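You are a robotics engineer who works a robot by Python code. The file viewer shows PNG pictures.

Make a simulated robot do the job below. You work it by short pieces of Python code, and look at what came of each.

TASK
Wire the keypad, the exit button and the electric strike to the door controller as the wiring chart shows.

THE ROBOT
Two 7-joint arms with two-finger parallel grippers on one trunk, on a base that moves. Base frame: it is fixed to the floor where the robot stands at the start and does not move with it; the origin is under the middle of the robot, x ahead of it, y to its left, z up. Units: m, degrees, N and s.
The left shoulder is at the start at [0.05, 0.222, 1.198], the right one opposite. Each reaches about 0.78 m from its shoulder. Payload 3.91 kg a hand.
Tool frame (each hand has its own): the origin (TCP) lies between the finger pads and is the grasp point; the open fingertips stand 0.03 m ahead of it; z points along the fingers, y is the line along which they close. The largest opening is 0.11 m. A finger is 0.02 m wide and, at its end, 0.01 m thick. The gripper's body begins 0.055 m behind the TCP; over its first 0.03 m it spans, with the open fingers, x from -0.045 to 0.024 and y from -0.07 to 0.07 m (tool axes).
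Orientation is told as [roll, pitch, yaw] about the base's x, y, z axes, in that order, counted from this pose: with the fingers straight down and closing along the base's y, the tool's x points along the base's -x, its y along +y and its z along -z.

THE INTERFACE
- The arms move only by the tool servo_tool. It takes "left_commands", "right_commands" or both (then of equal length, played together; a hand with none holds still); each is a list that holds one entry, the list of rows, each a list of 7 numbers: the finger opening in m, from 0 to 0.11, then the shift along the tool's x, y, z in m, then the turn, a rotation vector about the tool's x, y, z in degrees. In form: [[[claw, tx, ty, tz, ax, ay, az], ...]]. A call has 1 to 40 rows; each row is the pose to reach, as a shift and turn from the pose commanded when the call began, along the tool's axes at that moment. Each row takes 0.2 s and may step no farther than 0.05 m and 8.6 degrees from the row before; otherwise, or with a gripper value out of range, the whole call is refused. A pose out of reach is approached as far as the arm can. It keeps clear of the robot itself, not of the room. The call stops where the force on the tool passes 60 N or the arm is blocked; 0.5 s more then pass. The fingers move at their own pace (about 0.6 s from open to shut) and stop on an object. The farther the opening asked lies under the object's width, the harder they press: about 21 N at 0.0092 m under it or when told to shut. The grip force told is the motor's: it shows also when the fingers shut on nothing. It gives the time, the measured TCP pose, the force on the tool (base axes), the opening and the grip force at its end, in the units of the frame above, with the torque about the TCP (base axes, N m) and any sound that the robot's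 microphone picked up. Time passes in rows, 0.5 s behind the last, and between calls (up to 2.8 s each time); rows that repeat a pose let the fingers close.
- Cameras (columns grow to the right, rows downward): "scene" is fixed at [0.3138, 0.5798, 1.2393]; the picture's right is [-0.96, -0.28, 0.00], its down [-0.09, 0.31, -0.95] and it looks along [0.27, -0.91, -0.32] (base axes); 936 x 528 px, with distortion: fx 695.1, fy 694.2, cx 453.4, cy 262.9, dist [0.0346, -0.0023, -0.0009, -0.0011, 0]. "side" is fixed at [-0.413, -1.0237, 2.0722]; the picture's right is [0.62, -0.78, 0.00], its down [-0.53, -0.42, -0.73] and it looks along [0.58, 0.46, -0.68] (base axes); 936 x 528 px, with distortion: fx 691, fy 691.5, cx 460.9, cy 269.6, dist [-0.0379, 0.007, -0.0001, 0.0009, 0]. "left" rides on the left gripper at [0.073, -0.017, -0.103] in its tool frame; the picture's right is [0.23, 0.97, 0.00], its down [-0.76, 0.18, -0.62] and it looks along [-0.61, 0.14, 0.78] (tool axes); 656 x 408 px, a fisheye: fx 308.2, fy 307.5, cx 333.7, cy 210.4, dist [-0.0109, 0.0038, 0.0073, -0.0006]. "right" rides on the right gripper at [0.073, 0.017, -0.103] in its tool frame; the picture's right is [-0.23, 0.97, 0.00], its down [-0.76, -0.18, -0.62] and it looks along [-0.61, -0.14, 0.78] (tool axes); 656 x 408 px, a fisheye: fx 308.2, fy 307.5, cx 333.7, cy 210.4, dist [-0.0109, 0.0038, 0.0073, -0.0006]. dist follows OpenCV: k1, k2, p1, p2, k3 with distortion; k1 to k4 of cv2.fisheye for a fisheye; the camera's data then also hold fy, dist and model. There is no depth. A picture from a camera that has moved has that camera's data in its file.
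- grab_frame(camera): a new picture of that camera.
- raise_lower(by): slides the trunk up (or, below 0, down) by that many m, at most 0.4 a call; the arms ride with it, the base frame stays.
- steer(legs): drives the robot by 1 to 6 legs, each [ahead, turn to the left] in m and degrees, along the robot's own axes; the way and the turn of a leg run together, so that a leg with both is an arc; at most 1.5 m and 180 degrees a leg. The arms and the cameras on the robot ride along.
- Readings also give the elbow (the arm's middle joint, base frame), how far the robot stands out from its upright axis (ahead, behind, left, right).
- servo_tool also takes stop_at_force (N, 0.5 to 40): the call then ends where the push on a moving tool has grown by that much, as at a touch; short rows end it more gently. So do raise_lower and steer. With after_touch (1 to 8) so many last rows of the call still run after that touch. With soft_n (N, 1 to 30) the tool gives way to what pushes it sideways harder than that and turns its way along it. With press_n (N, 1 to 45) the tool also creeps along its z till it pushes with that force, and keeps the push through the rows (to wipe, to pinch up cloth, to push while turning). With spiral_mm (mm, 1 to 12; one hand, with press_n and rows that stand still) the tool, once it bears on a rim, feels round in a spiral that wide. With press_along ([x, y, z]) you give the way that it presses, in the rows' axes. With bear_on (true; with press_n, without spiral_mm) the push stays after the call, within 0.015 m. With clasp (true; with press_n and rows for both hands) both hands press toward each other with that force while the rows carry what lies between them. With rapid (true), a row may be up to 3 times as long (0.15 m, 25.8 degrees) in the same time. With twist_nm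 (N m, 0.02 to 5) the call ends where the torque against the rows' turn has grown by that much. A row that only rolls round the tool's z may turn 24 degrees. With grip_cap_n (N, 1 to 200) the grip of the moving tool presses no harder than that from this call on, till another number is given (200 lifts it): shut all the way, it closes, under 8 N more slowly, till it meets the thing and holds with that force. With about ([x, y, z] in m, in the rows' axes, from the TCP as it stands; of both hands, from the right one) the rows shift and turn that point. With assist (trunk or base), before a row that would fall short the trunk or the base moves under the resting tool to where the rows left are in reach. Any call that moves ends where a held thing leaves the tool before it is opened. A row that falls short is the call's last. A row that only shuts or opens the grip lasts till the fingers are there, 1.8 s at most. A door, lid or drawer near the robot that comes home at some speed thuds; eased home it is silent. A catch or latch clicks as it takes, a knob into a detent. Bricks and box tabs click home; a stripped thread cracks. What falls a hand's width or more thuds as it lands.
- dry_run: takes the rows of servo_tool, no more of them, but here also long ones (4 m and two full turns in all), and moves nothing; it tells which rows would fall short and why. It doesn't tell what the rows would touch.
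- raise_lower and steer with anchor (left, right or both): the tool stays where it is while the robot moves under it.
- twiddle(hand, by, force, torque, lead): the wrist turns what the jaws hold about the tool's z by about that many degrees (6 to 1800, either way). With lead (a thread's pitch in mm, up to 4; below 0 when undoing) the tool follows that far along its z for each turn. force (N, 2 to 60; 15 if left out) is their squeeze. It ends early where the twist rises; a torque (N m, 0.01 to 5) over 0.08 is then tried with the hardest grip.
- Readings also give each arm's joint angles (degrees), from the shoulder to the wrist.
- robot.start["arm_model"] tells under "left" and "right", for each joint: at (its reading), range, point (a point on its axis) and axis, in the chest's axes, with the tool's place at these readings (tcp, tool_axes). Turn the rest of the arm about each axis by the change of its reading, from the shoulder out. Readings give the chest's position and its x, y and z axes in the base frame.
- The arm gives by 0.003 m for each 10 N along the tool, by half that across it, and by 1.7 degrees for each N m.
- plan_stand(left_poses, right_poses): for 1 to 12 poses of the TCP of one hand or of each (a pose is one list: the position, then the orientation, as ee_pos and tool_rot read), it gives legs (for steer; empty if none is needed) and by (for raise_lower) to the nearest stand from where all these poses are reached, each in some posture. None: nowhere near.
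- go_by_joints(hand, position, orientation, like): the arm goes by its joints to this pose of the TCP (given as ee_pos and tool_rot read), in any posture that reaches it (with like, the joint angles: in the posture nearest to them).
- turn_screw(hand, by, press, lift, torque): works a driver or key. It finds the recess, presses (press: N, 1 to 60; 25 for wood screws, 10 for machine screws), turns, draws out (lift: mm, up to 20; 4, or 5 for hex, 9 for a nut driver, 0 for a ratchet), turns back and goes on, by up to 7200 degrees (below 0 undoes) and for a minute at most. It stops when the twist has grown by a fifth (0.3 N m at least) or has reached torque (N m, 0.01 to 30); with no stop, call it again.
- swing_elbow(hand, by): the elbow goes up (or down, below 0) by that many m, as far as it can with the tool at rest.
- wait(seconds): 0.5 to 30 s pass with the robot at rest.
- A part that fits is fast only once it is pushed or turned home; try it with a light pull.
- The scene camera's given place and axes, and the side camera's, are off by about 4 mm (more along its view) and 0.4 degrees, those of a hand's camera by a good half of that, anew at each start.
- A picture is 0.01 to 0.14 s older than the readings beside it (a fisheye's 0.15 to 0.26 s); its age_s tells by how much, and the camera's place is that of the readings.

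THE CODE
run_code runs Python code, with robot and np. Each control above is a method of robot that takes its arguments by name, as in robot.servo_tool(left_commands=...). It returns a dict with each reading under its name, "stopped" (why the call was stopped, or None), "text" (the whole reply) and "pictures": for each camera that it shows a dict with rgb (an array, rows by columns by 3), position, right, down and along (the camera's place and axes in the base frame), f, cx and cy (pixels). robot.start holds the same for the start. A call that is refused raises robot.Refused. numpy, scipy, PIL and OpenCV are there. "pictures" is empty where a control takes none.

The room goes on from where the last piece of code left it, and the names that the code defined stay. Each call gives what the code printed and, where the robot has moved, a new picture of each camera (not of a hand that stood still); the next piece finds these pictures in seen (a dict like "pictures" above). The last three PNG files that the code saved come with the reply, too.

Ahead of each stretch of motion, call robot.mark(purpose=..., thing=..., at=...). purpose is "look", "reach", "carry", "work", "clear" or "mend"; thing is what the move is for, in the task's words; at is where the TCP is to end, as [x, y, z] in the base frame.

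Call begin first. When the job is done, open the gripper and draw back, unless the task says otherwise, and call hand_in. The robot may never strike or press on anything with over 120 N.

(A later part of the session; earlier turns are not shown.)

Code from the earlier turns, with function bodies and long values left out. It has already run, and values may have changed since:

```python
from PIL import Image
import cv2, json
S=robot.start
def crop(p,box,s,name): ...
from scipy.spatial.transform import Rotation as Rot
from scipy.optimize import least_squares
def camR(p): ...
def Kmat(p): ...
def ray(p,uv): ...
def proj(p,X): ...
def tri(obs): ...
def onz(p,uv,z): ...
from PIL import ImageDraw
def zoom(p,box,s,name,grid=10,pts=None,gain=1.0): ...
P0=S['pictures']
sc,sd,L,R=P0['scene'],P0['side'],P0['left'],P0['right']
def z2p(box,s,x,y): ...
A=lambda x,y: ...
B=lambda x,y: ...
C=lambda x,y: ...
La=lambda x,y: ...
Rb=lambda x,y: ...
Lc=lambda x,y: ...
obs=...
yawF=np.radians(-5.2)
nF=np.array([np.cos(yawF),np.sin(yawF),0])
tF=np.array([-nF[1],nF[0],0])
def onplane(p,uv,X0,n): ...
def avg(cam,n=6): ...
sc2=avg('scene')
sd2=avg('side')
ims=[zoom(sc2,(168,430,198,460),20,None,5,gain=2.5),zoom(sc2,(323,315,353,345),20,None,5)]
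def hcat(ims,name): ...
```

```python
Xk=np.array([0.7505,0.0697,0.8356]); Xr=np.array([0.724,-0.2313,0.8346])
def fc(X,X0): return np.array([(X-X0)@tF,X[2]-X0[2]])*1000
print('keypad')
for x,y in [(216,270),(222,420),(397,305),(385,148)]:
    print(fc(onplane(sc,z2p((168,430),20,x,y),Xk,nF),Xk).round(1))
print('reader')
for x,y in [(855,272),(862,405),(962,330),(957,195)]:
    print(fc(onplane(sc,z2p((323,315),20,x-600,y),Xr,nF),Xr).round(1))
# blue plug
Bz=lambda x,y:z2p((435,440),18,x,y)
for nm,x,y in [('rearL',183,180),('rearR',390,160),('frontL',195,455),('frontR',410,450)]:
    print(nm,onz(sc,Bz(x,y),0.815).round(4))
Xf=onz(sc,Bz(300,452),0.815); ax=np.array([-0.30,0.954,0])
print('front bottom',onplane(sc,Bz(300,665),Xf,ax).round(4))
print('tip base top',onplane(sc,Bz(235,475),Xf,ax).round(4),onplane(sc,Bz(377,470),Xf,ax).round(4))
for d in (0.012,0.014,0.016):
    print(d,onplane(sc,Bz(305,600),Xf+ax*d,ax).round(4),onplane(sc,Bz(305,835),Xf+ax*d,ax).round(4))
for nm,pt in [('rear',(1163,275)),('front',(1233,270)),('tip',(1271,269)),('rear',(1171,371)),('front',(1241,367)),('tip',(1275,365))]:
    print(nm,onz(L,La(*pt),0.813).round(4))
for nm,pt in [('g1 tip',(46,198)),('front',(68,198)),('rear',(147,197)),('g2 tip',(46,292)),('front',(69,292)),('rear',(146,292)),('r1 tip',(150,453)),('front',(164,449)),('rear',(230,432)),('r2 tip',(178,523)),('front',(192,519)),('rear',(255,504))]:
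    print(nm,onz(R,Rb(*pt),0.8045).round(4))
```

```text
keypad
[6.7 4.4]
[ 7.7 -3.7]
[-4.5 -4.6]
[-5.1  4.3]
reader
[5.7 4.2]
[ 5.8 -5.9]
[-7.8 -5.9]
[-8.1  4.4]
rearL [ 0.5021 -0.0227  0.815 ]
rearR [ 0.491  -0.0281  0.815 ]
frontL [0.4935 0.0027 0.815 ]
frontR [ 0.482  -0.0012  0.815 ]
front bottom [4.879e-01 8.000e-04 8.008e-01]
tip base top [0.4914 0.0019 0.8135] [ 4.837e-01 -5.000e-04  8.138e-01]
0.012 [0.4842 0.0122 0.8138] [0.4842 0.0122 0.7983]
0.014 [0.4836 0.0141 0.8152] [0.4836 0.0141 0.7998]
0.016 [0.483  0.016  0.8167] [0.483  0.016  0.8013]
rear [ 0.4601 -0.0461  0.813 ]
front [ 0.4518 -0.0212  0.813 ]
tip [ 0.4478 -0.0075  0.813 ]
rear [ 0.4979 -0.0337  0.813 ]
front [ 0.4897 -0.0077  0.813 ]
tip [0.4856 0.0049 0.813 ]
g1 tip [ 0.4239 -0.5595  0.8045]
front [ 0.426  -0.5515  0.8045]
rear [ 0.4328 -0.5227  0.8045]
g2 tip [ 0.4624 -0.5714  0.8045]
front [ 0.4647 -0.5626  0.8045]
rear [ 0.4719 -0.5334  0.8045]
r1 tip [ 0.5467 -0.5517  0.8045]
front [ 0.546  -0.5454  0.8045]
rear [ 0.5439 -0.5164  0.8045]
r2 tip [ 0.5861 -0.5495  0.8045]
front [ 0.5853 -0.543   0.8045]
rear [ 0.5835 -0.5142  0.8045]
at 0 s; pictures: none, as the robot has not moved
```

```python
AM=S['arm_model']
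R0=np.array([[-1,0,0],[0,1,0],[0,0,-1.]])   # columns: tool axes at rpy 0
def rpy2R(r): return Rot.from_euler('xyz',r,degrees=True).as_matrix()@R0
def R2rpy(Rm): return Rot.from_matrix(Rm@R0.T).as_euler('xyz',degrees=True)
def rv(ax,deg): 
    ax=np.array(ax,float);return Rot.from_rotvec(ax/np.linalg.norm(ax)*np.radians(deg)).as_matrix()
def dirv(psi): return np.array([np.cos(np.radians(psi)),np.sin(np.radians(psi)),0])
def toolR(psi,th,roll=0):
    return rv(dirv(psi),roll)@rpy2R([0,-th,psi])
def fk(h,q,full=False):
    m=AM[h];Rm=np.eye(3);t=np.zeros(3);pts=[]
    for i in range(7):
        p=np.array(m['point'][i]);pts.append(Rm@p+t)
        Ri=rv(m['axis'][i],q[i]-m['at'][i]); t=t+Rm@(p-Ri@p); Rm=Rm@Ri
    P=Rm@np.array(m['tcp'])+t; Q=Rm@np.array(m['tool_axes']).T
    return (P,Q,pts) if full else (P,Q)
def ik(h,P,Q,chest,q0,w=0.0002):
    rg=np.array(AM[h]['range']);mid=rg.mean(1);half=(rg[:,1]-rg[:,0])/2
    def f(q):
        p,r=fk(h,q)
        return np.r_[p+chest-P,0.2*Rot.from_matrix(r@Q.T).as_rotvec(),w*(q-q0)/60,0.002*((q-mid)/half)**5]
    s=least_squares(f,np.clip(q0,rg[:,0]+1,rg[:,1]-1),bounds=(rg[:,0],rg[:,1]),x_scale=50)
    return s.x,np.linalg.norm(s.fun[:3])*1000,np.degrees(np.linalg.norm(s.fun[3:6])/0.2)
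print(toolR(0,25).round(2))
SOCK=dict(keypad=[0.7505,0.0697,0.8356],exit=[0.7394,-0.0659,0.8351],reader=[0.724,-0.2313,0.8346],request=[0.7173,-0.3055,0.8357],lock=[0.7102,-0.3805,0.8356],strike=[0.6909,-0.5856,0.8359])
def tip2tcp(p,Q): return np.array(p)-0.03*Q[:,2]
qR=np.array(AM['right']['at']);qL=np.array(AM['left']['at'])
for fw,dz in [(0.10,-0.08),(0.13,-0.08),(0.13,-0.14),(0.16,-0.08)]:
    ch=np.array([fw,0,1.199+dz]);print('---',fw,dz)
    for k,v in SOCK.items():
        th=40 if k in('keypad','reader') else 25
        Q=toolR(-5.2,th);q,e,a=ik('right',tip2tcp(np.array(v)-0.016*nF,Q),Q,ch,qR);print(k,q.round(0),round(e,1),round(a,1),(fk('right',q,1)[2][3]+ch).round(2))
    for k,p,ps in [('g1',[0.429,-0.537,0.805],-104),('r2',[0.584,-0.528,0.805],-86)]:
        Q=toolR(ps,25);q,e,a=ik('right',tip2tcp(p,Q),Q,ch,qR);print(k,q.round(0),round(e,1),round(a,1),(fk('right',q,1)[2][3]+ch).round(2))
    for ps in (-72,108):
        Q=toolR(ps,0);q,e,a=ik('left',tip2tcp([0.45,-0.014,0.803],Q),Q,ch,qL);print('b1',ps,q.round(0),round(e,1),round(a,1),(fk('left',q,1)[2][3]+ch).round(2))
print(onplane(sd,(325,475),np.array([0,-0.05,0]),np.array([0,1,0])),onplane(sd,(255,385),np.array([0,-0.08,0]),np.array([0,1,0])))
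```

```text
[[-0.91  0.    0.42]
 [ 0.    1.    0.  ]
 [-0.42  0.   -0.91]]
--- 0.1 -0.08
keypad [ 74. -10. -87.  48.  36. -69.  73.] 0.0 0.0 [ 0.43 -0.15  1.04]
exit [ 76.  13. -82.  65.  54. -75.  60.] 0.0 0.0 [ 0.44 -0.27  1.05]
reader [ 52.  40. -58.  93.  31. -70.  52.] 0.0 0.0 [ 0.35 -0.4   0.98]
request [ 65.  47. -67.  81.  58. -71.  38.] 0.0 0.0 [ 0.35 -0.43  1.03]
lock [ 60.  53. -59.  77.  61. -69.  26.] 0.0 0.0 [ 0.32 -0.45  1.03]
strike [ 61.  54. -44.  39.  70. -67. -18.] 0.0 0.0 [ 0.32 -0.45  1.04]
g1 [ 44.  85. -63. 104.  61. -87. 127.] 0.0 0.0 [ 0.19 -0.52  1.09]
r2 [ 71.  62. -84.  74.  59. -82. 103.] 0.0 0.0 [ 0.3  -0.48  1.07]
b1 -72 [  89.   11. -108.  104.  -95.   73. -159.] 0.0 0.0 [0.45 0.26 1.11]
b1 108 [  85.   12. -103.  104.  -99.   78.   21.] 0.0 0.0 [0.44 0.27 1.09]
--- 0.13 -0.08
keypad [ 73.  -6. -87.  60.  33. -75.  78.] 0.0 0.0 [ 0.46 -0.17  1.03]
exit [ 77.  17. -86.  75.  55. -76.  67.] 0.0 0.0 [ 0.46 -0.29  1.05]
reader [ 51.  45. -60. 101.  31. -72.  57.] 0.0 0.0 [ 0.36 -0.42  0.99]
request [ 63.  52. -68.  90.  57. -72.  43.] 0.0 0.0 [ 0.36 -0.44  1.04]
lock [ 56.  58. -58.  86.  60. -70.  30.] 0.0 0.0 [ 0.33 -0.47  1.03]
strike [ 53.  62. -41.  53.  73. -67. -12.] 0.0 0.0 [ 0.31 -0.48  1.04]
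g1 [  7.  92. -31. 110.  63. -82. 130.] 0.0 0.0 [ 0.2  -0.52  1.12]
r2 [ 69.  68. -83.  83.  59. -83. 106.] 0.0 0.0 [ 0.3  -0.49  1.07]
b1 -72 [  89.   11. -108.  109.  -97.   73. -152.] 0.0 0.0 [0.48 0.26 1.11]
b1 108 [  85.   12. -104.  109. -100.   78.   27.] 0.0 0.0 [0.47 0.27 1.09]
--- 0.13 -0.14
keypad [ 82.  -5. -89.  64.  43. -78.  79.] 0.0 0.0 [ 0.47 -0.18  1.02]
exit [ 87.  18. -90.  78.  64. -78.  68.] 0.0 0.0 [ 0.47 -0.29  1.04]
reader [ 67.  49. -70. 104.  41. -74.  61.] 0.0 0.0 [ 0.38 -0.43  0.98]
request [ 77.  54. -76.  92.  65. -75.  44.] 0.0 0.0 [ 0.37 -0.45  1.02]
lock [ 71.  61. -67.  88.  68. -73.  32.] 0.0 0.0 [ 0.33 -0.47  1.01]
strike [ 64.  66. -51.  56.  77. -71.  -9.] 0.0 0.0 [ 0.31 -0.49  1.01]
g1 [ -3. 107. -21. 113.  76. -77. 130.] 0.0 0.0 [ 0.2  -0.51  1.14]
r2 [ 84.  70. -92.  86.  64. -88. 104.] 0.0 0.0 [ 0.3  -0.5   1.05]
b1 -72 [  95.   12. -102.  112.  -89.   78. -153.] 0.0 0.0 [0.47 0.27 1.08]
b1 108 [  96.   12. -102.  112.  -89.   77.   27.] 0.0 0.0 [0.47 0.27 1.09]
--- 0.16 -0.08
keypad [ 73.  -3. -89.  69.  33. -79.  84.] 0.0 0.0 [ 0.49 -0.19  1.03]
exit [ 78.  20. -89.  85.  55. -78.  73.] 0.0 0.0 [ 0.49 -0.31  1.06]
reader [ 50.  49. -62. 108.  30. -73.  62.] 0.0 0.0 [ 0.38 -0.43  0.99]
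request [ 61.  56. -67.  98.  57. -72.  46.] 0.0 0.0 [ 0.37 -0.46  1.04]
lock [ 52.  63. -55.  94.  60. -70.  34.] 0.0 0.0 [ 0.33 -0.48  1.04]
strike [ 43.  68. -36.  63.  75. -66.  -8.] 0.0 0.0 [ 0.31 -0.49  1.04]
g1 [ 26.  98. -55. 115.  63. -77. 133.] 0.0 0.0 [ 0.21 -0.52  1.15]
r2 [ 64.  73. -79.  91.  58. -83. 108.] 0.0 0.0 [ 0.31 -0.5   1.08]
b1 -72 [  89.   10. -108.  115.  -99.   74. -146.] 0.0 0.0 [0.51 0.26 1.11]
b1 108 [  85.   12. -105.  115. -102.   78.   33.] 0.0 0.0 [0.5  0.26 1.09]
[ 0.1779862  -0.05        0.27159512] [ 0.04508192 -0.08        0.85280258]
at 0 s; pictures: none, as the robot has not moved
```

```python
LOG=[]
def brief(r,hs=('left','right')):
    print('stopped:',r['stopped'],'t',r['time'])
    for h in hs:
        if h+'_ee_pos' in r: print(h,r[h+'_ee_pos'],r[h+'_tool_rot'],'F',r[h+'_contact_force'],'M',r[h+'_moment'],'w',r[h+'_gripper_width'],'g',r[h+'_grip_force'],'q',r[h+'_joint angles'])
robot.mark(purpose='reach',thing='blue cable plug',at=[0.517,-0.071,1.078])
r=robot.steer(legs=[[0.12,0]]); print(r['text'])
PA={c:robot.grab_frame(camera=c)['pictures'][c] for c in ('left','right')}; rA=r
r=robot.raise_lower(by=-0.08); print(r['text']); rB=r
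```

```text
time: 1.5
left_ee_pos: [0.518, -0.071, 1.1571]
left_tool_rot: [0.0, 0.0, 0.1]
left_contact_force: [0.0, -0.1, 0.0]
left_moment: [0.0, 0.01, -0.01]
left_gripper_width: 0.1098
left_grip_force: 0.1
left_joint angles: [108.6, 0.6, -84.2, 78.8, -72.7, 99.2, -99.4]
left_elbow: [0.4528, 0.206, 1.2956]
right_ee_pos: [0.455, -0.4721, 1.1261]
right_tool_rot: [0.0, -0.1, 0.0]
right_contact_force: [0.0, 1.2, 0.5]
right_moment: [0.0, 0.02, -0.05]
right_gripper_width: 0.11
right_grip_force: 0.1
right_joint angles: [36.0, 87.7, -11.7, 102.9, 93.7, -114.1, 14.7]
right_elbow: [0.1953, -0.5206, 1.1981]
trunk travel left (down, up): [-0.44, 0.042]
robot x, y, heading: [0.12, -0.0004, 0.1]
stands out: [0.443, 0.293, 0.293, 0.574]
chest position: [0.1195, -0.0007, 1.1991]
chest axes: [[1.0, 0.0011, -0.0005], [-0.0011, 1.0, 0.0], [0.0005, 0.0, 1.0]]
time: 3.1
left_ee_pos: [0.5174, -0.0713, 1.0789]
left_tool_rot: [0.0, 0.0, 0.1]
left_contact_force: [0.0, 0.6, -0.1]
left_moment: [0.0, 0.0, -0.03]
left_gripper_width: 0.1098
left_grip_force: 0.1
left_joint angles: [108.6, 0.6, -84.1, 78.7, -72.7, 99.2, -99.4]
left_elbow: [0.4538, 0.2053, 1.2143]
right_ee_pos: [0.4559, -0.4728, 1.0463]
right_tool_rot: [0.0, -0.2, 0.0]
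right_contact_force: [-0.9, -0.7, 0.6]
right_moment: [-0.01, -0.04, 0.0]
right_gripper_width: 0.11
right_grip_force: 0.1
right_joint angles: [36.8, 87.6, -12.4, 102.8, 93.7, -114.2, 14.7]
right_elbow: [0.1977, -0.5209, 1.1164]
trunk travel left (down, up): [-0.36, 0.122]
robot x, y, heading: [0.1173, 0.0003, 0.2]
stands out: [0.442, 0.293, 0.293, 0.574]
chest position: [0.12, -0.0002, 1.1181]
chest axes: [[1.0, 0.0011, 0.0001], [-0.0011, 1.0, -0.0001], [-0.0001, 0.0001, 1.0]]
at 3 s; pictures: scene, right, left, side
```

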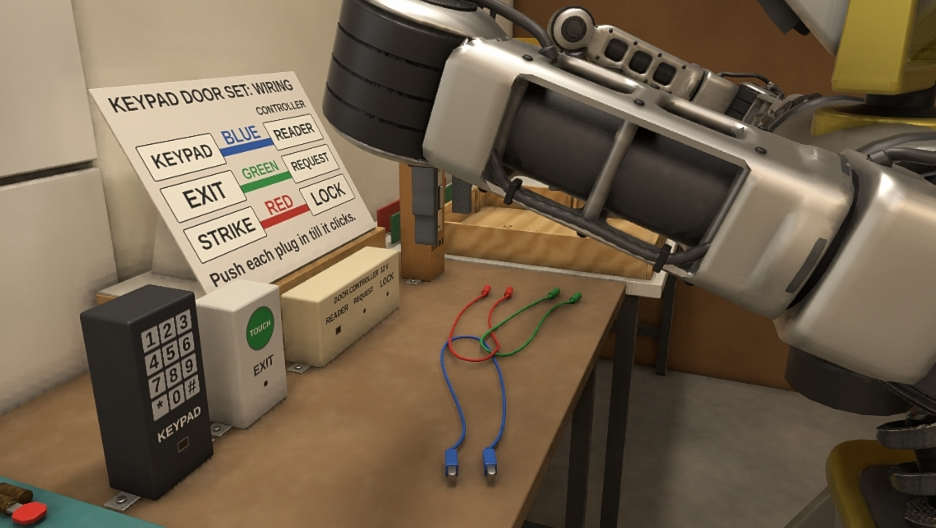

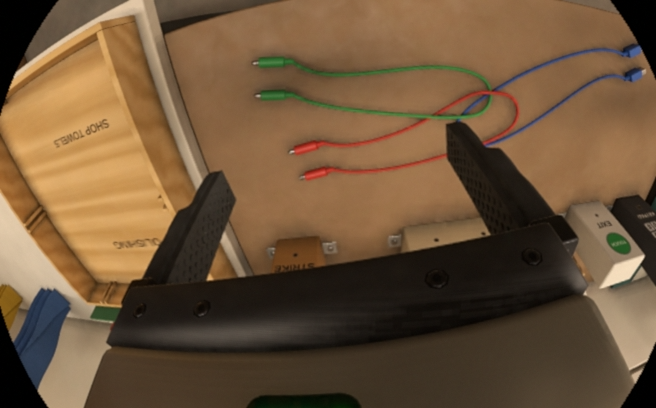

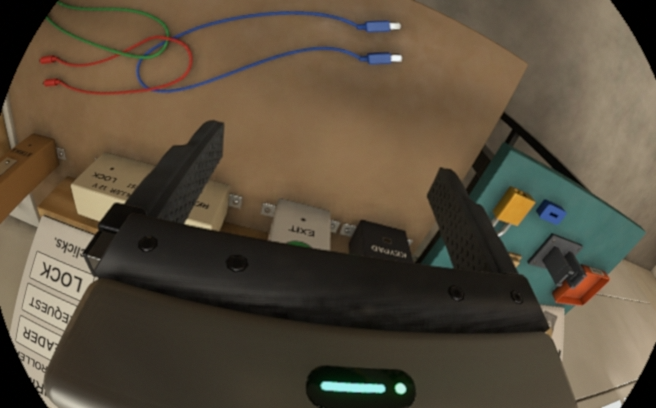

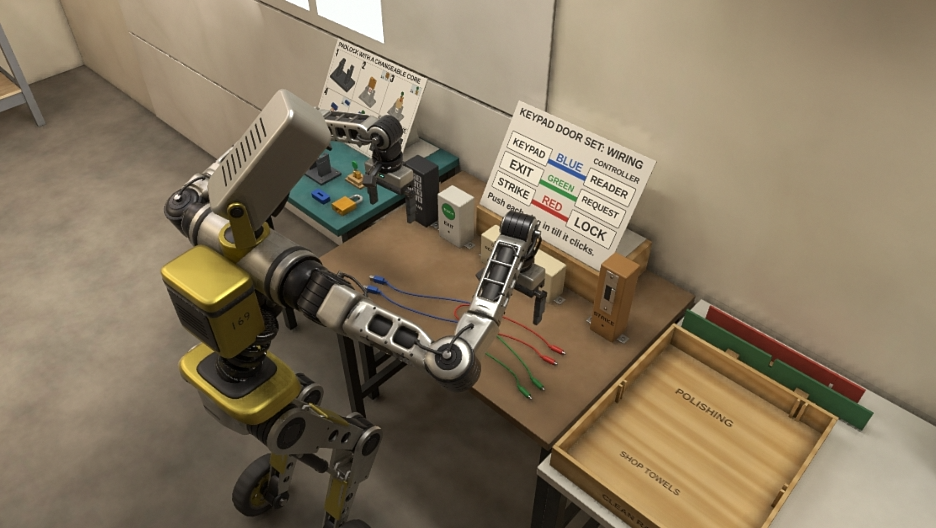

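```python
PB={c:avg(c,4) for c in ('left','right')}
PICS={'scene0':sc2,'side0':sd2,'left0':P0['left'],'right0':P0['right'],'leftA':PA['left'],'rightA':PA['right'],'leftB':PB['left'],'rightB':PB['right']}
for k in ('leftA','leftB','rightA','rightB'): print(k,PICS[k]['position'],PICS[k]['along'])
for i in range(3):
    p=robot.grab_frame(camera='left'); print(p['pictures']['left']['position'],p.get('left_ee_pos'))
zoom(PB['left'],(345,10,415,80),14,'a.png',10)
zoom(PB['left'],(0,130,420,270),3.5,'b.png',20,gain=1.4)
zoom(PB['right'],(240,45,350,195),8,'c.png',10)
```

```text
leftA [ 0.4444 -0.0877  1.2605] [ 0.606   0.1433 -0.7824]
leftB [ 0.4436 -0.0884  1.1814] [ 0.6064  0.1426 -0.7823]
rightA [ 0.381  -0.4543  1.2294] [ 0.6076 -0.1426 -0.7814]
rightB [ 0.3809 -0.4544  1.1496] [ 0.6076 -0.142  -0.7815]
[ 0.4436 -0.0884  1.1814] None
[ 0.4436 -0.0884  1.1814] None
[ 0.4436 -0.0884  1.1814] None
at 3 s; pictures: a.png, b.png, c.png
```

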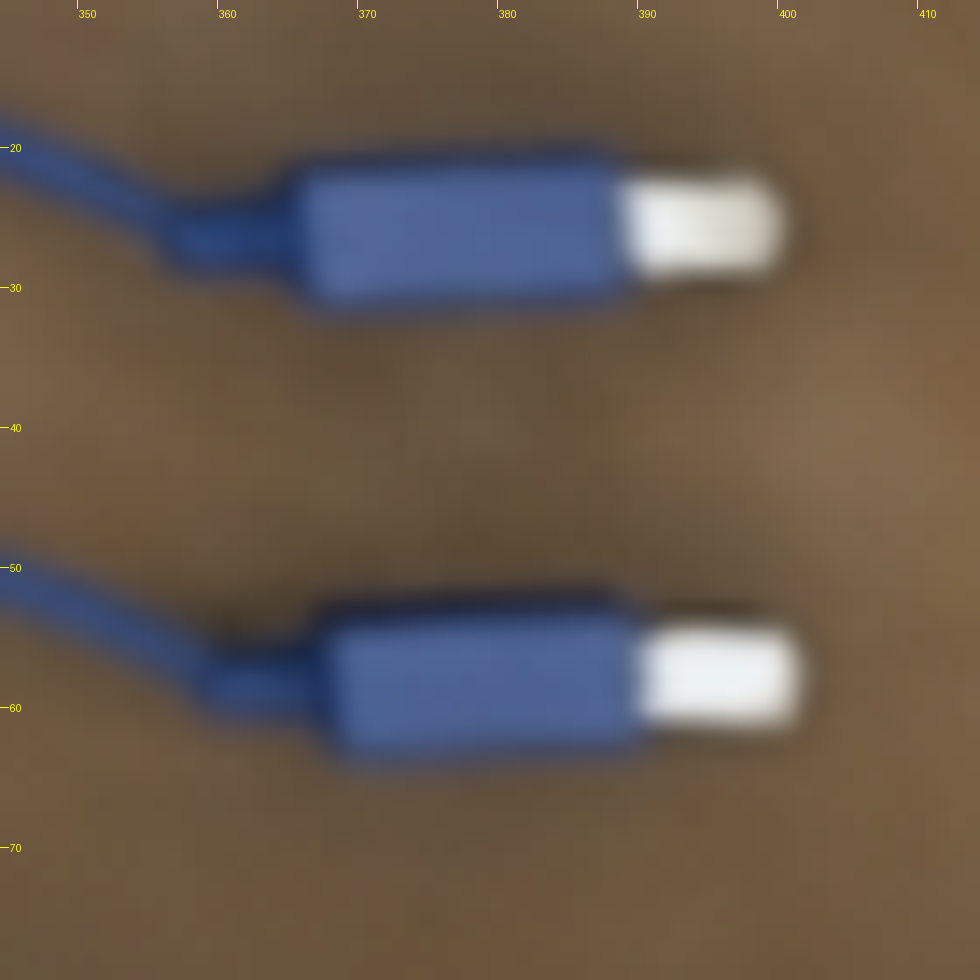

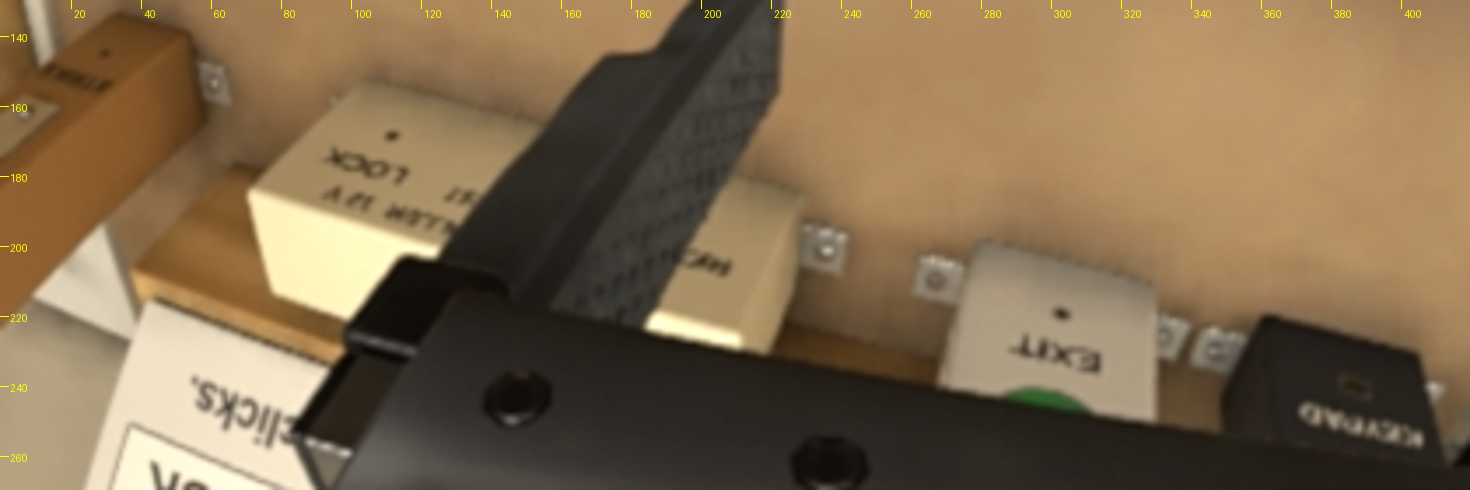

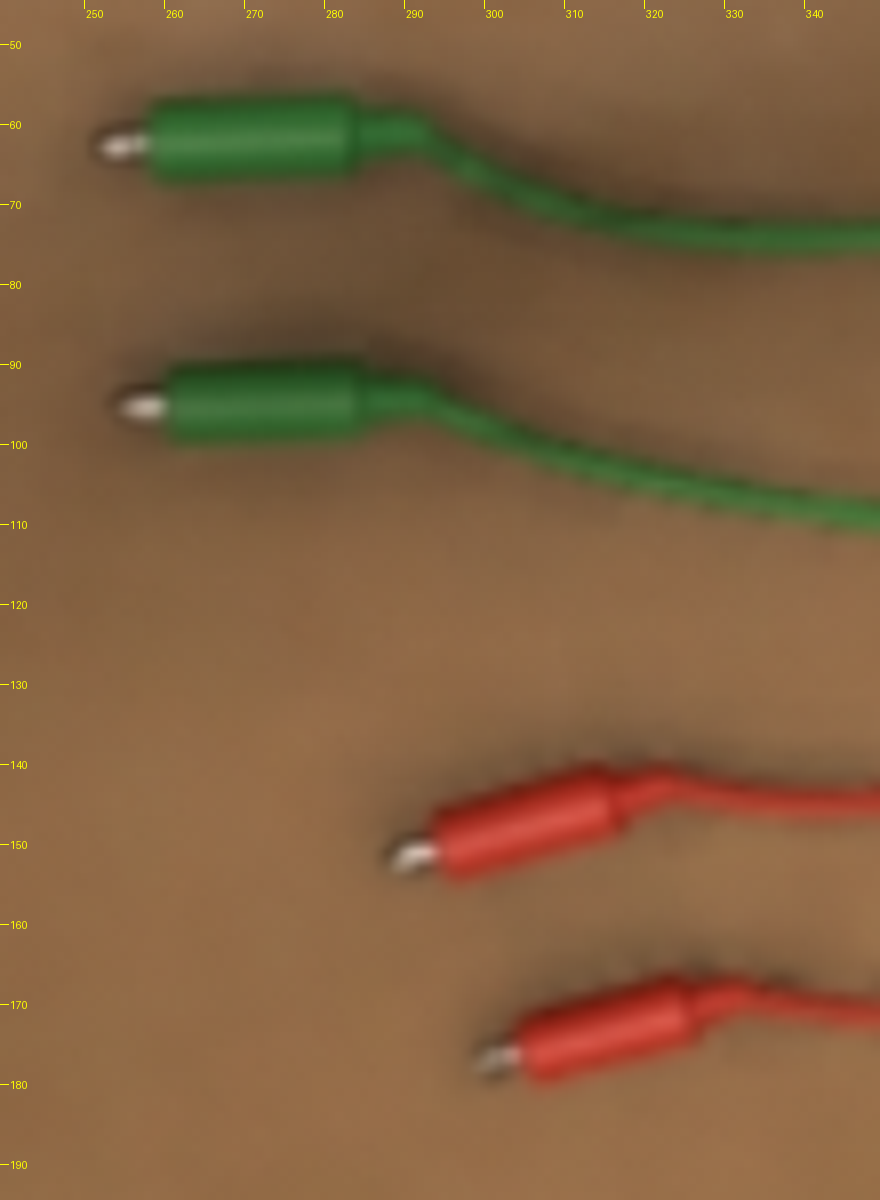

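```python
def gray(p): return np.asarray(p['rgb'],float).mean(2)
def dark(p,uv,r=4,sign=1,it=3):
    g=gray(p)*sign;uv=np.array(uv,float)
    for _ in range(it):
        x0,y0=int(round(uv[0])),int(round(uv[1]));R_=int(r+3)
        ys,xs=np.mgrid[y0-R_:y0+R_+1,x0-R_:x0+R_+1]
        w=g[ys,xs];d=np.hypot(xs-uv[0],ys-uv[1])
        ring=(d>r)&(d<=r+2)
        c=np.linalg.lstsq(np.c_[xs[ring],ys[ring],np.ones(ring.sum())],w[ring],rcond=None)[0]
        v=(c[0]*xs+c[1]*ys+c[2]-w)*(d<=r); v=np.maximum(v-0.3*v.max(),0)
        uv=np.array([(v*xs).sum(),(v*ys).sum()])/v.sum()
    return uv
OBS=[]  # (pic,point,uv,sigma)
def add(pic,pt,uv,s=0.4): OBS.append((pic,pt,np.array(uv,float),s))
tiles=[]
vis={'scene0':['exit','reader','request','lock'],'side0':['exit','request','lock','strike'],'left0':['exit','reader','strike'],'leftB':['exit','lock','strike'],'leftA':['exit','lock','strike'],'rightB':['exit'],'rightA':['exit']}
PICS['side1']=avg('side'); vis['side1']=['exit']
for pic,pts in vis.items():
    for pt in pts:
        p=PICS[pic];u0=proj(p,SOCK[pt]);u=dark(p,u0,6 if pt=='reader' else 3.5)
        print(pic,pt,u.round(2),(u-u0).round(1))
        b=(int(u0[0])-10,int(u0[1])-10,int(u0[0])+10,int(u0[1])+10)
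        im=zoom(p,b,8,None,0,pts=u,gain=1.3);ImageDraw.Draw(im).text((2,2),pic+' '+pt,fill=(255,255,0));tiles.append(im)
def sheet(tiles,name,n=8):
    w=max(t.width for t in tiles);h=max(t.height for t in tiles)
    o=Image.new('RGB',(w*min(n,len(tiles)),h*((len(tiles)+n-1)//n)))
    for i,t in enumerate(tiles):o.paste(t,(w*(i%n),h*(i//n)))
    o.save(name)
sheet(tiles,'a.png')
zoom(PICS['leftA'],(20,20,420,280),3.5,'b.png',20,gain=1.3)
zoom(PICS['rightA'],(250,50,650,280),3.5,'c.png',20,gain=1.2)
```

```text
scene0 exit [265.31 383.01] [0.4 0.5]
scene0 reader [337.93 329.56] [0.4 0.3]
scene0 request [364.11 310.39] [0.9 0.9]
scene0 lock [387.09 293.39] [0.8 0.8]
side0 exit [448.25 231.39] [ 0.2 -0. ]
side0 request [513.69 271.23] [ 0.3 -0.3]
side0 lock [536.   284.61] [ 0.3 -0.7]
side0 strike [602.12 325.05] [ 0.5 -1. ]
left0 exit [295.9  239.26] [0.2 0.3]
left0 reader [212.65 218.03] [-0.   0.5]
left0 strike [ 68.58 176.04] [-0.5  0.1]
leftB exit [302.86 219.24] [ 0.2 -0.3]
leftB lock [111.55 168.37] [-1.  -0.6]
leftB strike [ 29.41 144.74] [-0.8 -0.5]
leftA exit [306.39 189.1 ] [0.5 0.3]
leftA lock [136.06 145.24] [0.5 0.1]
leftA strike [ 56.66 126.  ] [0.6 0.3]
rightB exit [596.26 214.91] [3.2 0.3]
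rightA exit [573.43 189.21] [2.4 0.4]
side1 exit [448.24 231.37] [ 0.2 -0.1]
at 3 s; pictures: a.png, b.png, c.png
```

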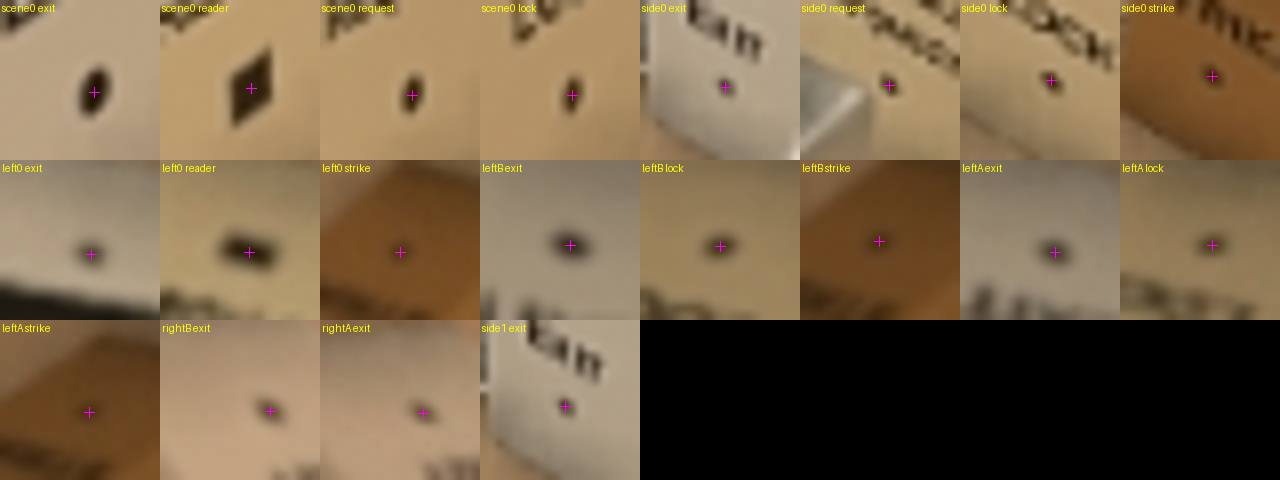

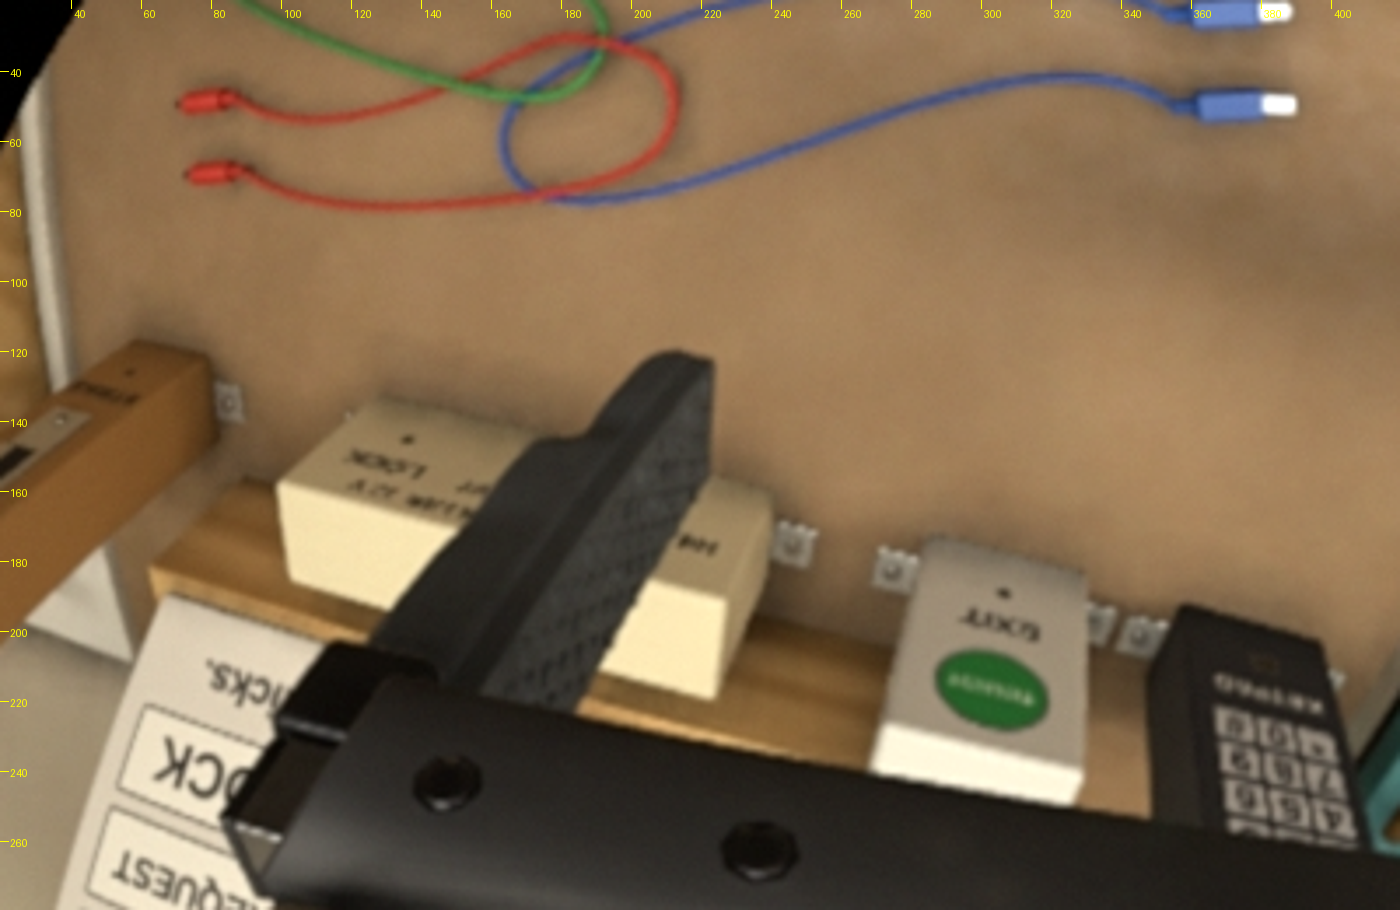

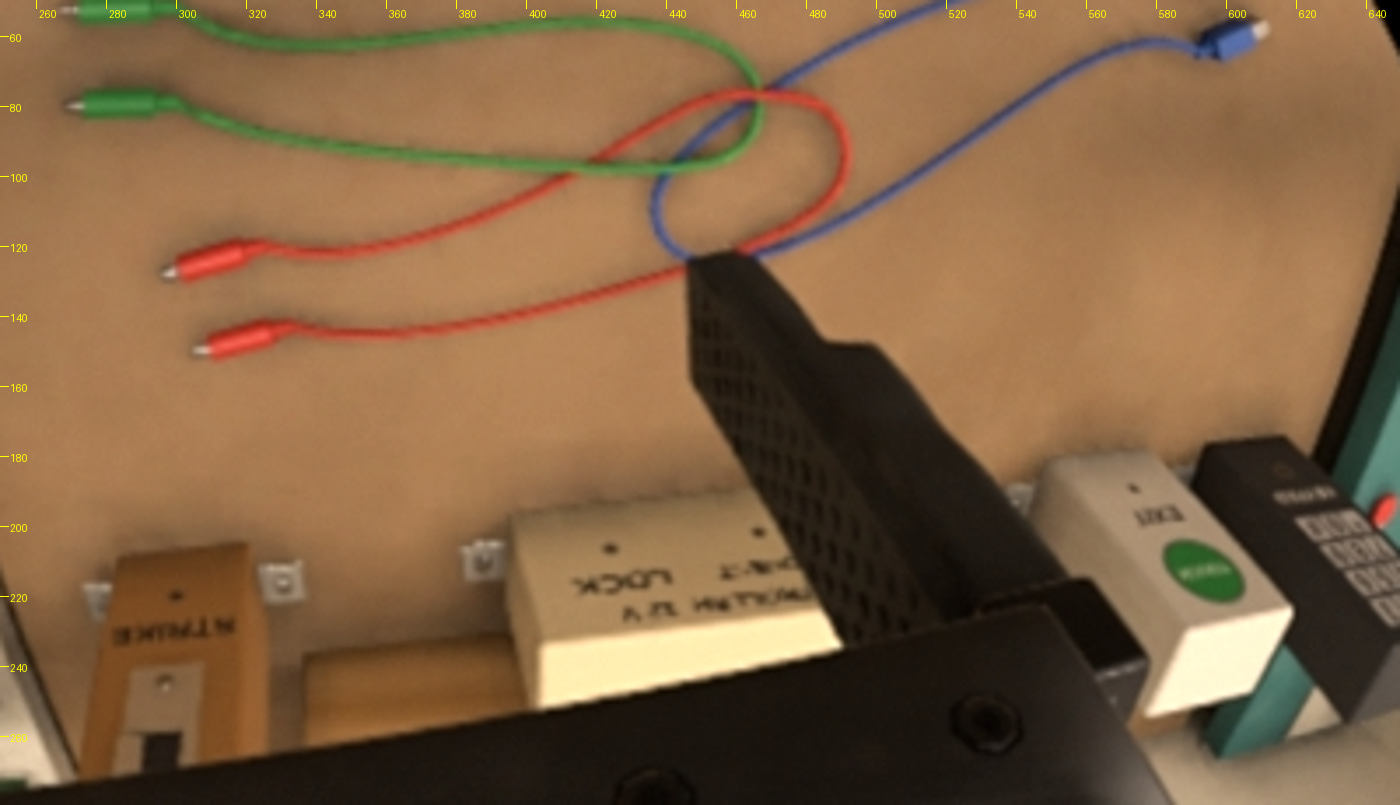

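```python
OBS=[]
vis['rightA']=['exit','lock','request','strike'];vis['rightB']=['exit','lock','request','strike']
for pic,pts in vis.items():
    for pt in pts:
        p=PICS[pic];u0=proj(p,SOCK[pt]);u=dark(p,u0,6 if pt=='reader' else 3.5)
        if pic.startswith('right'): print(pic,pt,u.round(1),(u-u0).round(1))
        add(pic,pt,u,0.25)
add('scene0','keypad',z2p((168,430),20,303,287),0.3)
add('scene0','strike',z2p((390,140),7,337,814),0.6)
add('leftB','keypad',z2p((0,130),3.5,1355,386),0.5)
add('leftA','keypad',z2p((20,20),3.5,1263,663),0.6)
add('rightA','keypad',z2p((250,50),3.5,1283,470),0.6)
add('side0','keypad',C(303,292),0.7)
for k in ('g1','g2','r1','r2','b1','b2'):
    for c,uv in obs[k]: add(c+'0',k,uv,0.7)
for k,xy in dict(g1=(255,140),g2=(267,402),r1=(528,822),r2=(608,1030)).items(): add('rightB',k,z2p((240,45),8,*xy),0.4)
for k,xy in dict(b1=(462,228),b2=(483,675)).items(): add('leftB',k,z2p((345,10),14,*xy),0.5)
for k,xy in dict(r1=(202,102),r2=(210,173),b2=(1230,106)).items(): add('leftA',k,z2p((20,20),3.5,*xy),0.6)
for k,xy in dict(g2=(118,104),r1=(210,262),r2=(241,340),b2=(1230,41)).items(): add('rightA',k,z2p((250,50),3.5,*xy),0.6)
PTS={k:np.array(v) for k,v in SOCK.items()}
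for k in ('g1','g2','r1','r2','b1','b2'): PTS[k]=tri([(P0[c],uv) for c,uv in obs[k]])[0]
CAMS=['scene','side','left','right']
def camof(pic): return [c for c in CAMS if pic.startswith(c)][0]
def corr(p,d,e=None):
    # d: shift (cam axes, m) and turn (cam axes, rad); e: reading noise in base axes
    Rm=camR(p);q=dict(p);pos=p['position']+Rm.T@d[:3];Rn=Rot.from_rotvec(d[3:]).as_matrix()@Rm
    if e is not None: pos=pos+e[:3];Rn=Rn@Rot.from_rotvec(e[3:]).as_matrix()
    q['position']=pos;q['right'],q['down'],q['along']=Rn;return q
TOBS=[] # (cam, tool point, uv, sigma)
MOUNT={}
for h in ('left','right'):
    sg=1 if h=='left' else -1
    Q=rpy2R(S[h+'_tool_rot']);p=P0[h]
    m=dict(p);m['position']=np.array([0.073,-0.017*sg,-0.103])
    al=np.array([-0.607,0.142*sg,0.782]);al/=np.linalg.norm(al);rt=np.array([0.2278*sg,0.9737,0]);rt-=al*(rt@al);rt/=np.linalg.norm(rt)
    m['right'],m['down'],m['along']=rt,np.cross(al,rt),al;MOUNT[h]=m
    print(h,(camR(p)@Q).round(4),camR(m).round(4))
CAL={c:np.zeros(6) for c in CAMS};PERR={}
def BA(verbose=True):
    global PTS,CAL,PERR
    pn=[k for k in PTS if any(o[1]==k for o in OBS)];hp=sorted({o[0] for o in OBS if camof(o[0]) in('left','right')})
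    x0=np.r_[np.concatenate([CAL[c] for c in CAMS]),np.concatenate([PERR.get(k,np.zeros(6)) for k in hp]),np.concatenate([PTS[k] for k in pn])]
    def un(x):
        cal={c:x[6*i:6*i+6] for i,c in enumerate(CAMS)};o=24
        pe={k:x[o+6*i:o+6*i+6] for i,k in enumerate(hp)};o+=6*len(hp)
        return cal,pe,{k:x[o+3*i:o+3*i+3] for i,k in enumerate(pn)}
    by={}
    for o in OBS: by.setdefault(o[0],[]).append(o)
    def f(x,show=False):
        cal,pe,pt=un(x);res=[]
        for pic,os_ in by.items():
            q=corr(PICS[pic],cal[camof(pic)],pe.get(pic))
            d=proj(q,[pt[o[1]] for o in os_]).reshape(-1,2)-np.array([o[2] for o in os_])
            res.append((d/np.array([o[3] for o in os_])[:,None]).ravel())
            if show: print(pic,{o[1]:tuple(e.round(1)) for o,e in zip(os_,d) if np.abs(e).max()>2*o[3]})
        for c,X,uv,s in TOBS:
            d=proj(corr(MOUNT[c],cal[c]),X)-uv;res.append(d/s)
            if show: print('tool',c,X,d.round(1))
        for c in CAMS:
            k=1 if c in('scene','side') else 0.55
            res.append(cal[c]/(k*np.r_[.003,.003,.005,[np.radians(.3)]*3]))
        for k in hp: res.append(pe[k]/np.r_[[.0005]*3,[np.radians(.06)]*3])
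        return np.concatenate(res)
    s=least_squares(f,x0,x_scale=0.001,loss='soft_l1',f_scale=2)
    CAL,PERR,pt=un(s.x);PTS.update(pt)
    cov=np.linalg.inv(s.jac.T@s.jac);sd_=un(np.sqrt(np.diag(cov)))
    if verbose:
        f(s.x,True)
        for c in CAMS: print(c,(CAL[c][:3]*1000).round(1),np.degrees(CAL[c][3:]).round(2),'+-',(sd_[0][c][:3]*1000).round(1))
    for k in pn: print(k,PTS[k].round(4),(sd_[2][k]*1000).round(1))
BA()
t=[]
for h in ('left','right'):
    for sy in (-1,1):
        X=[[.01,.055*sy,.03],[-.01,.055*sy,.03],[.01,.065*sy,.03]];u=proj(corr(MOUNT[h],CAL[h]),X);c=u.mean(0).astype(int)
        print(h,sy,u.round(1))
        t.append(zoom(PB[h],(c[0]-25,c[1]-25,c[0]+25,c[1]+35),8,None,10,pts=u,gain=1.8))
sheet(t,'a.png',4)
```

```text
rightB exit [596.3 214.9] [3.2 0.3]
rightB lock [436.  239.7] [2.3 1. ]
rightB request [482.9 233. ] [2.7 0.4]
rightB strike [294.9 254.6] [-0.2  1.5]
rightA exit [573.4 189.2] [2.4 0.4]
rightA lock [424.  206.4] [1.7 1. ]
rightA request [466.3 201.7] [2.1 0.7]
rightA strike [299.9 219.8] [0.2 1.4]
left [[ 2.262e-01  9.741e-01  3.000e-04]
 [-7.621e-01  1.772e-01 -6.226e-01]
 [-6.065e-01  1.405e-01  7.825e-01]] [[ 0.2278  0.9737  0.    ]
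 [-0.7614  0.1781 -0.6233]
 [-0.607   0.142   0.7819]]
right [[-0.2282  0.9736 -0.    ]
 [-0.7623 -0.1787 -0.6221]
 [-0.6056 -0.142   0.783 ]] [[-0.2278  0.9737 -0.    ]
 [-0.7614 -0.1781 -0.6233]
 [-0.607  -0.142   0.7819]]
scene0 {}
side0 {}
left0 {}
leftB {}
leftA {}
rightB {}
rightA {}
side1 {}
right0 {}
scene [-0.3 -0.2  5.3] [-0.25 -0.05  0.23] +- [2.1 2.3 3.1]
side [ 0.2  0.7 -3.2] [-0.06  0.13 -0.19] +- [2.8 2.8 4.1]
left [ 0.7  0.4 -2. ] [-0.08  0.03  0.07] +- [1.4 1.3 1.9]
right [ 0.2 -0.2  2.3] [-0.11 -0.03  0.01] +- [1.3 1.4 2. ]
keypad [0.7476 0.0688 0.8391] [2.1 1.8 2.2]
exit [ 0.7351 -0.0654  0.8399] [2.  1.6 2.2]
reader [ 0.7202 -0.2297  0.8401] [2.1 1.7 2.2]
request [ 0.7133 -0.3041  0.8402] [2.  1.5 2.2]
lock [ 0.7065 -0.3789  0.8405] [2.  1.5 2.2]
strike [ 0.6882 -0.5839  0.8402] [2.1 1.7 2.3]
g1 [ 0.4273 -0.5348  0.8096] [1.8 1.6 2.5]
g2 [ 0.4653 -0.545   0.8095] [1.8 1.6 2.5]
r1 [ 0.5411 -0.5276  0.8088] [1.9 1.6 2.5]
r2 [ 0.5805 -0.5251  0.8086] [2.  1.6 2.5]
b1 [ 0.4553 -0.0335  0.8108] [1.7 1.6 2.2]
b2 [ 0.4936 -0.021   0.8102] [1.7 1.6 2.2]
left -1 [[226.6 124. ]
 [224.6 158.9]
 [207.7 121.1]]
left 1 [[438.6 168.2]
 [424.4 197.9]
 [454.5 172.5]]
right -1 [[224.5 168.4]
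 [239.2 198.8]
 [208.4 172.7]]
right 1 [[442.3 123.1]
 [444.1 159. ]
 [461.6 120.2]]
at 3 s; pictures: a.png
```

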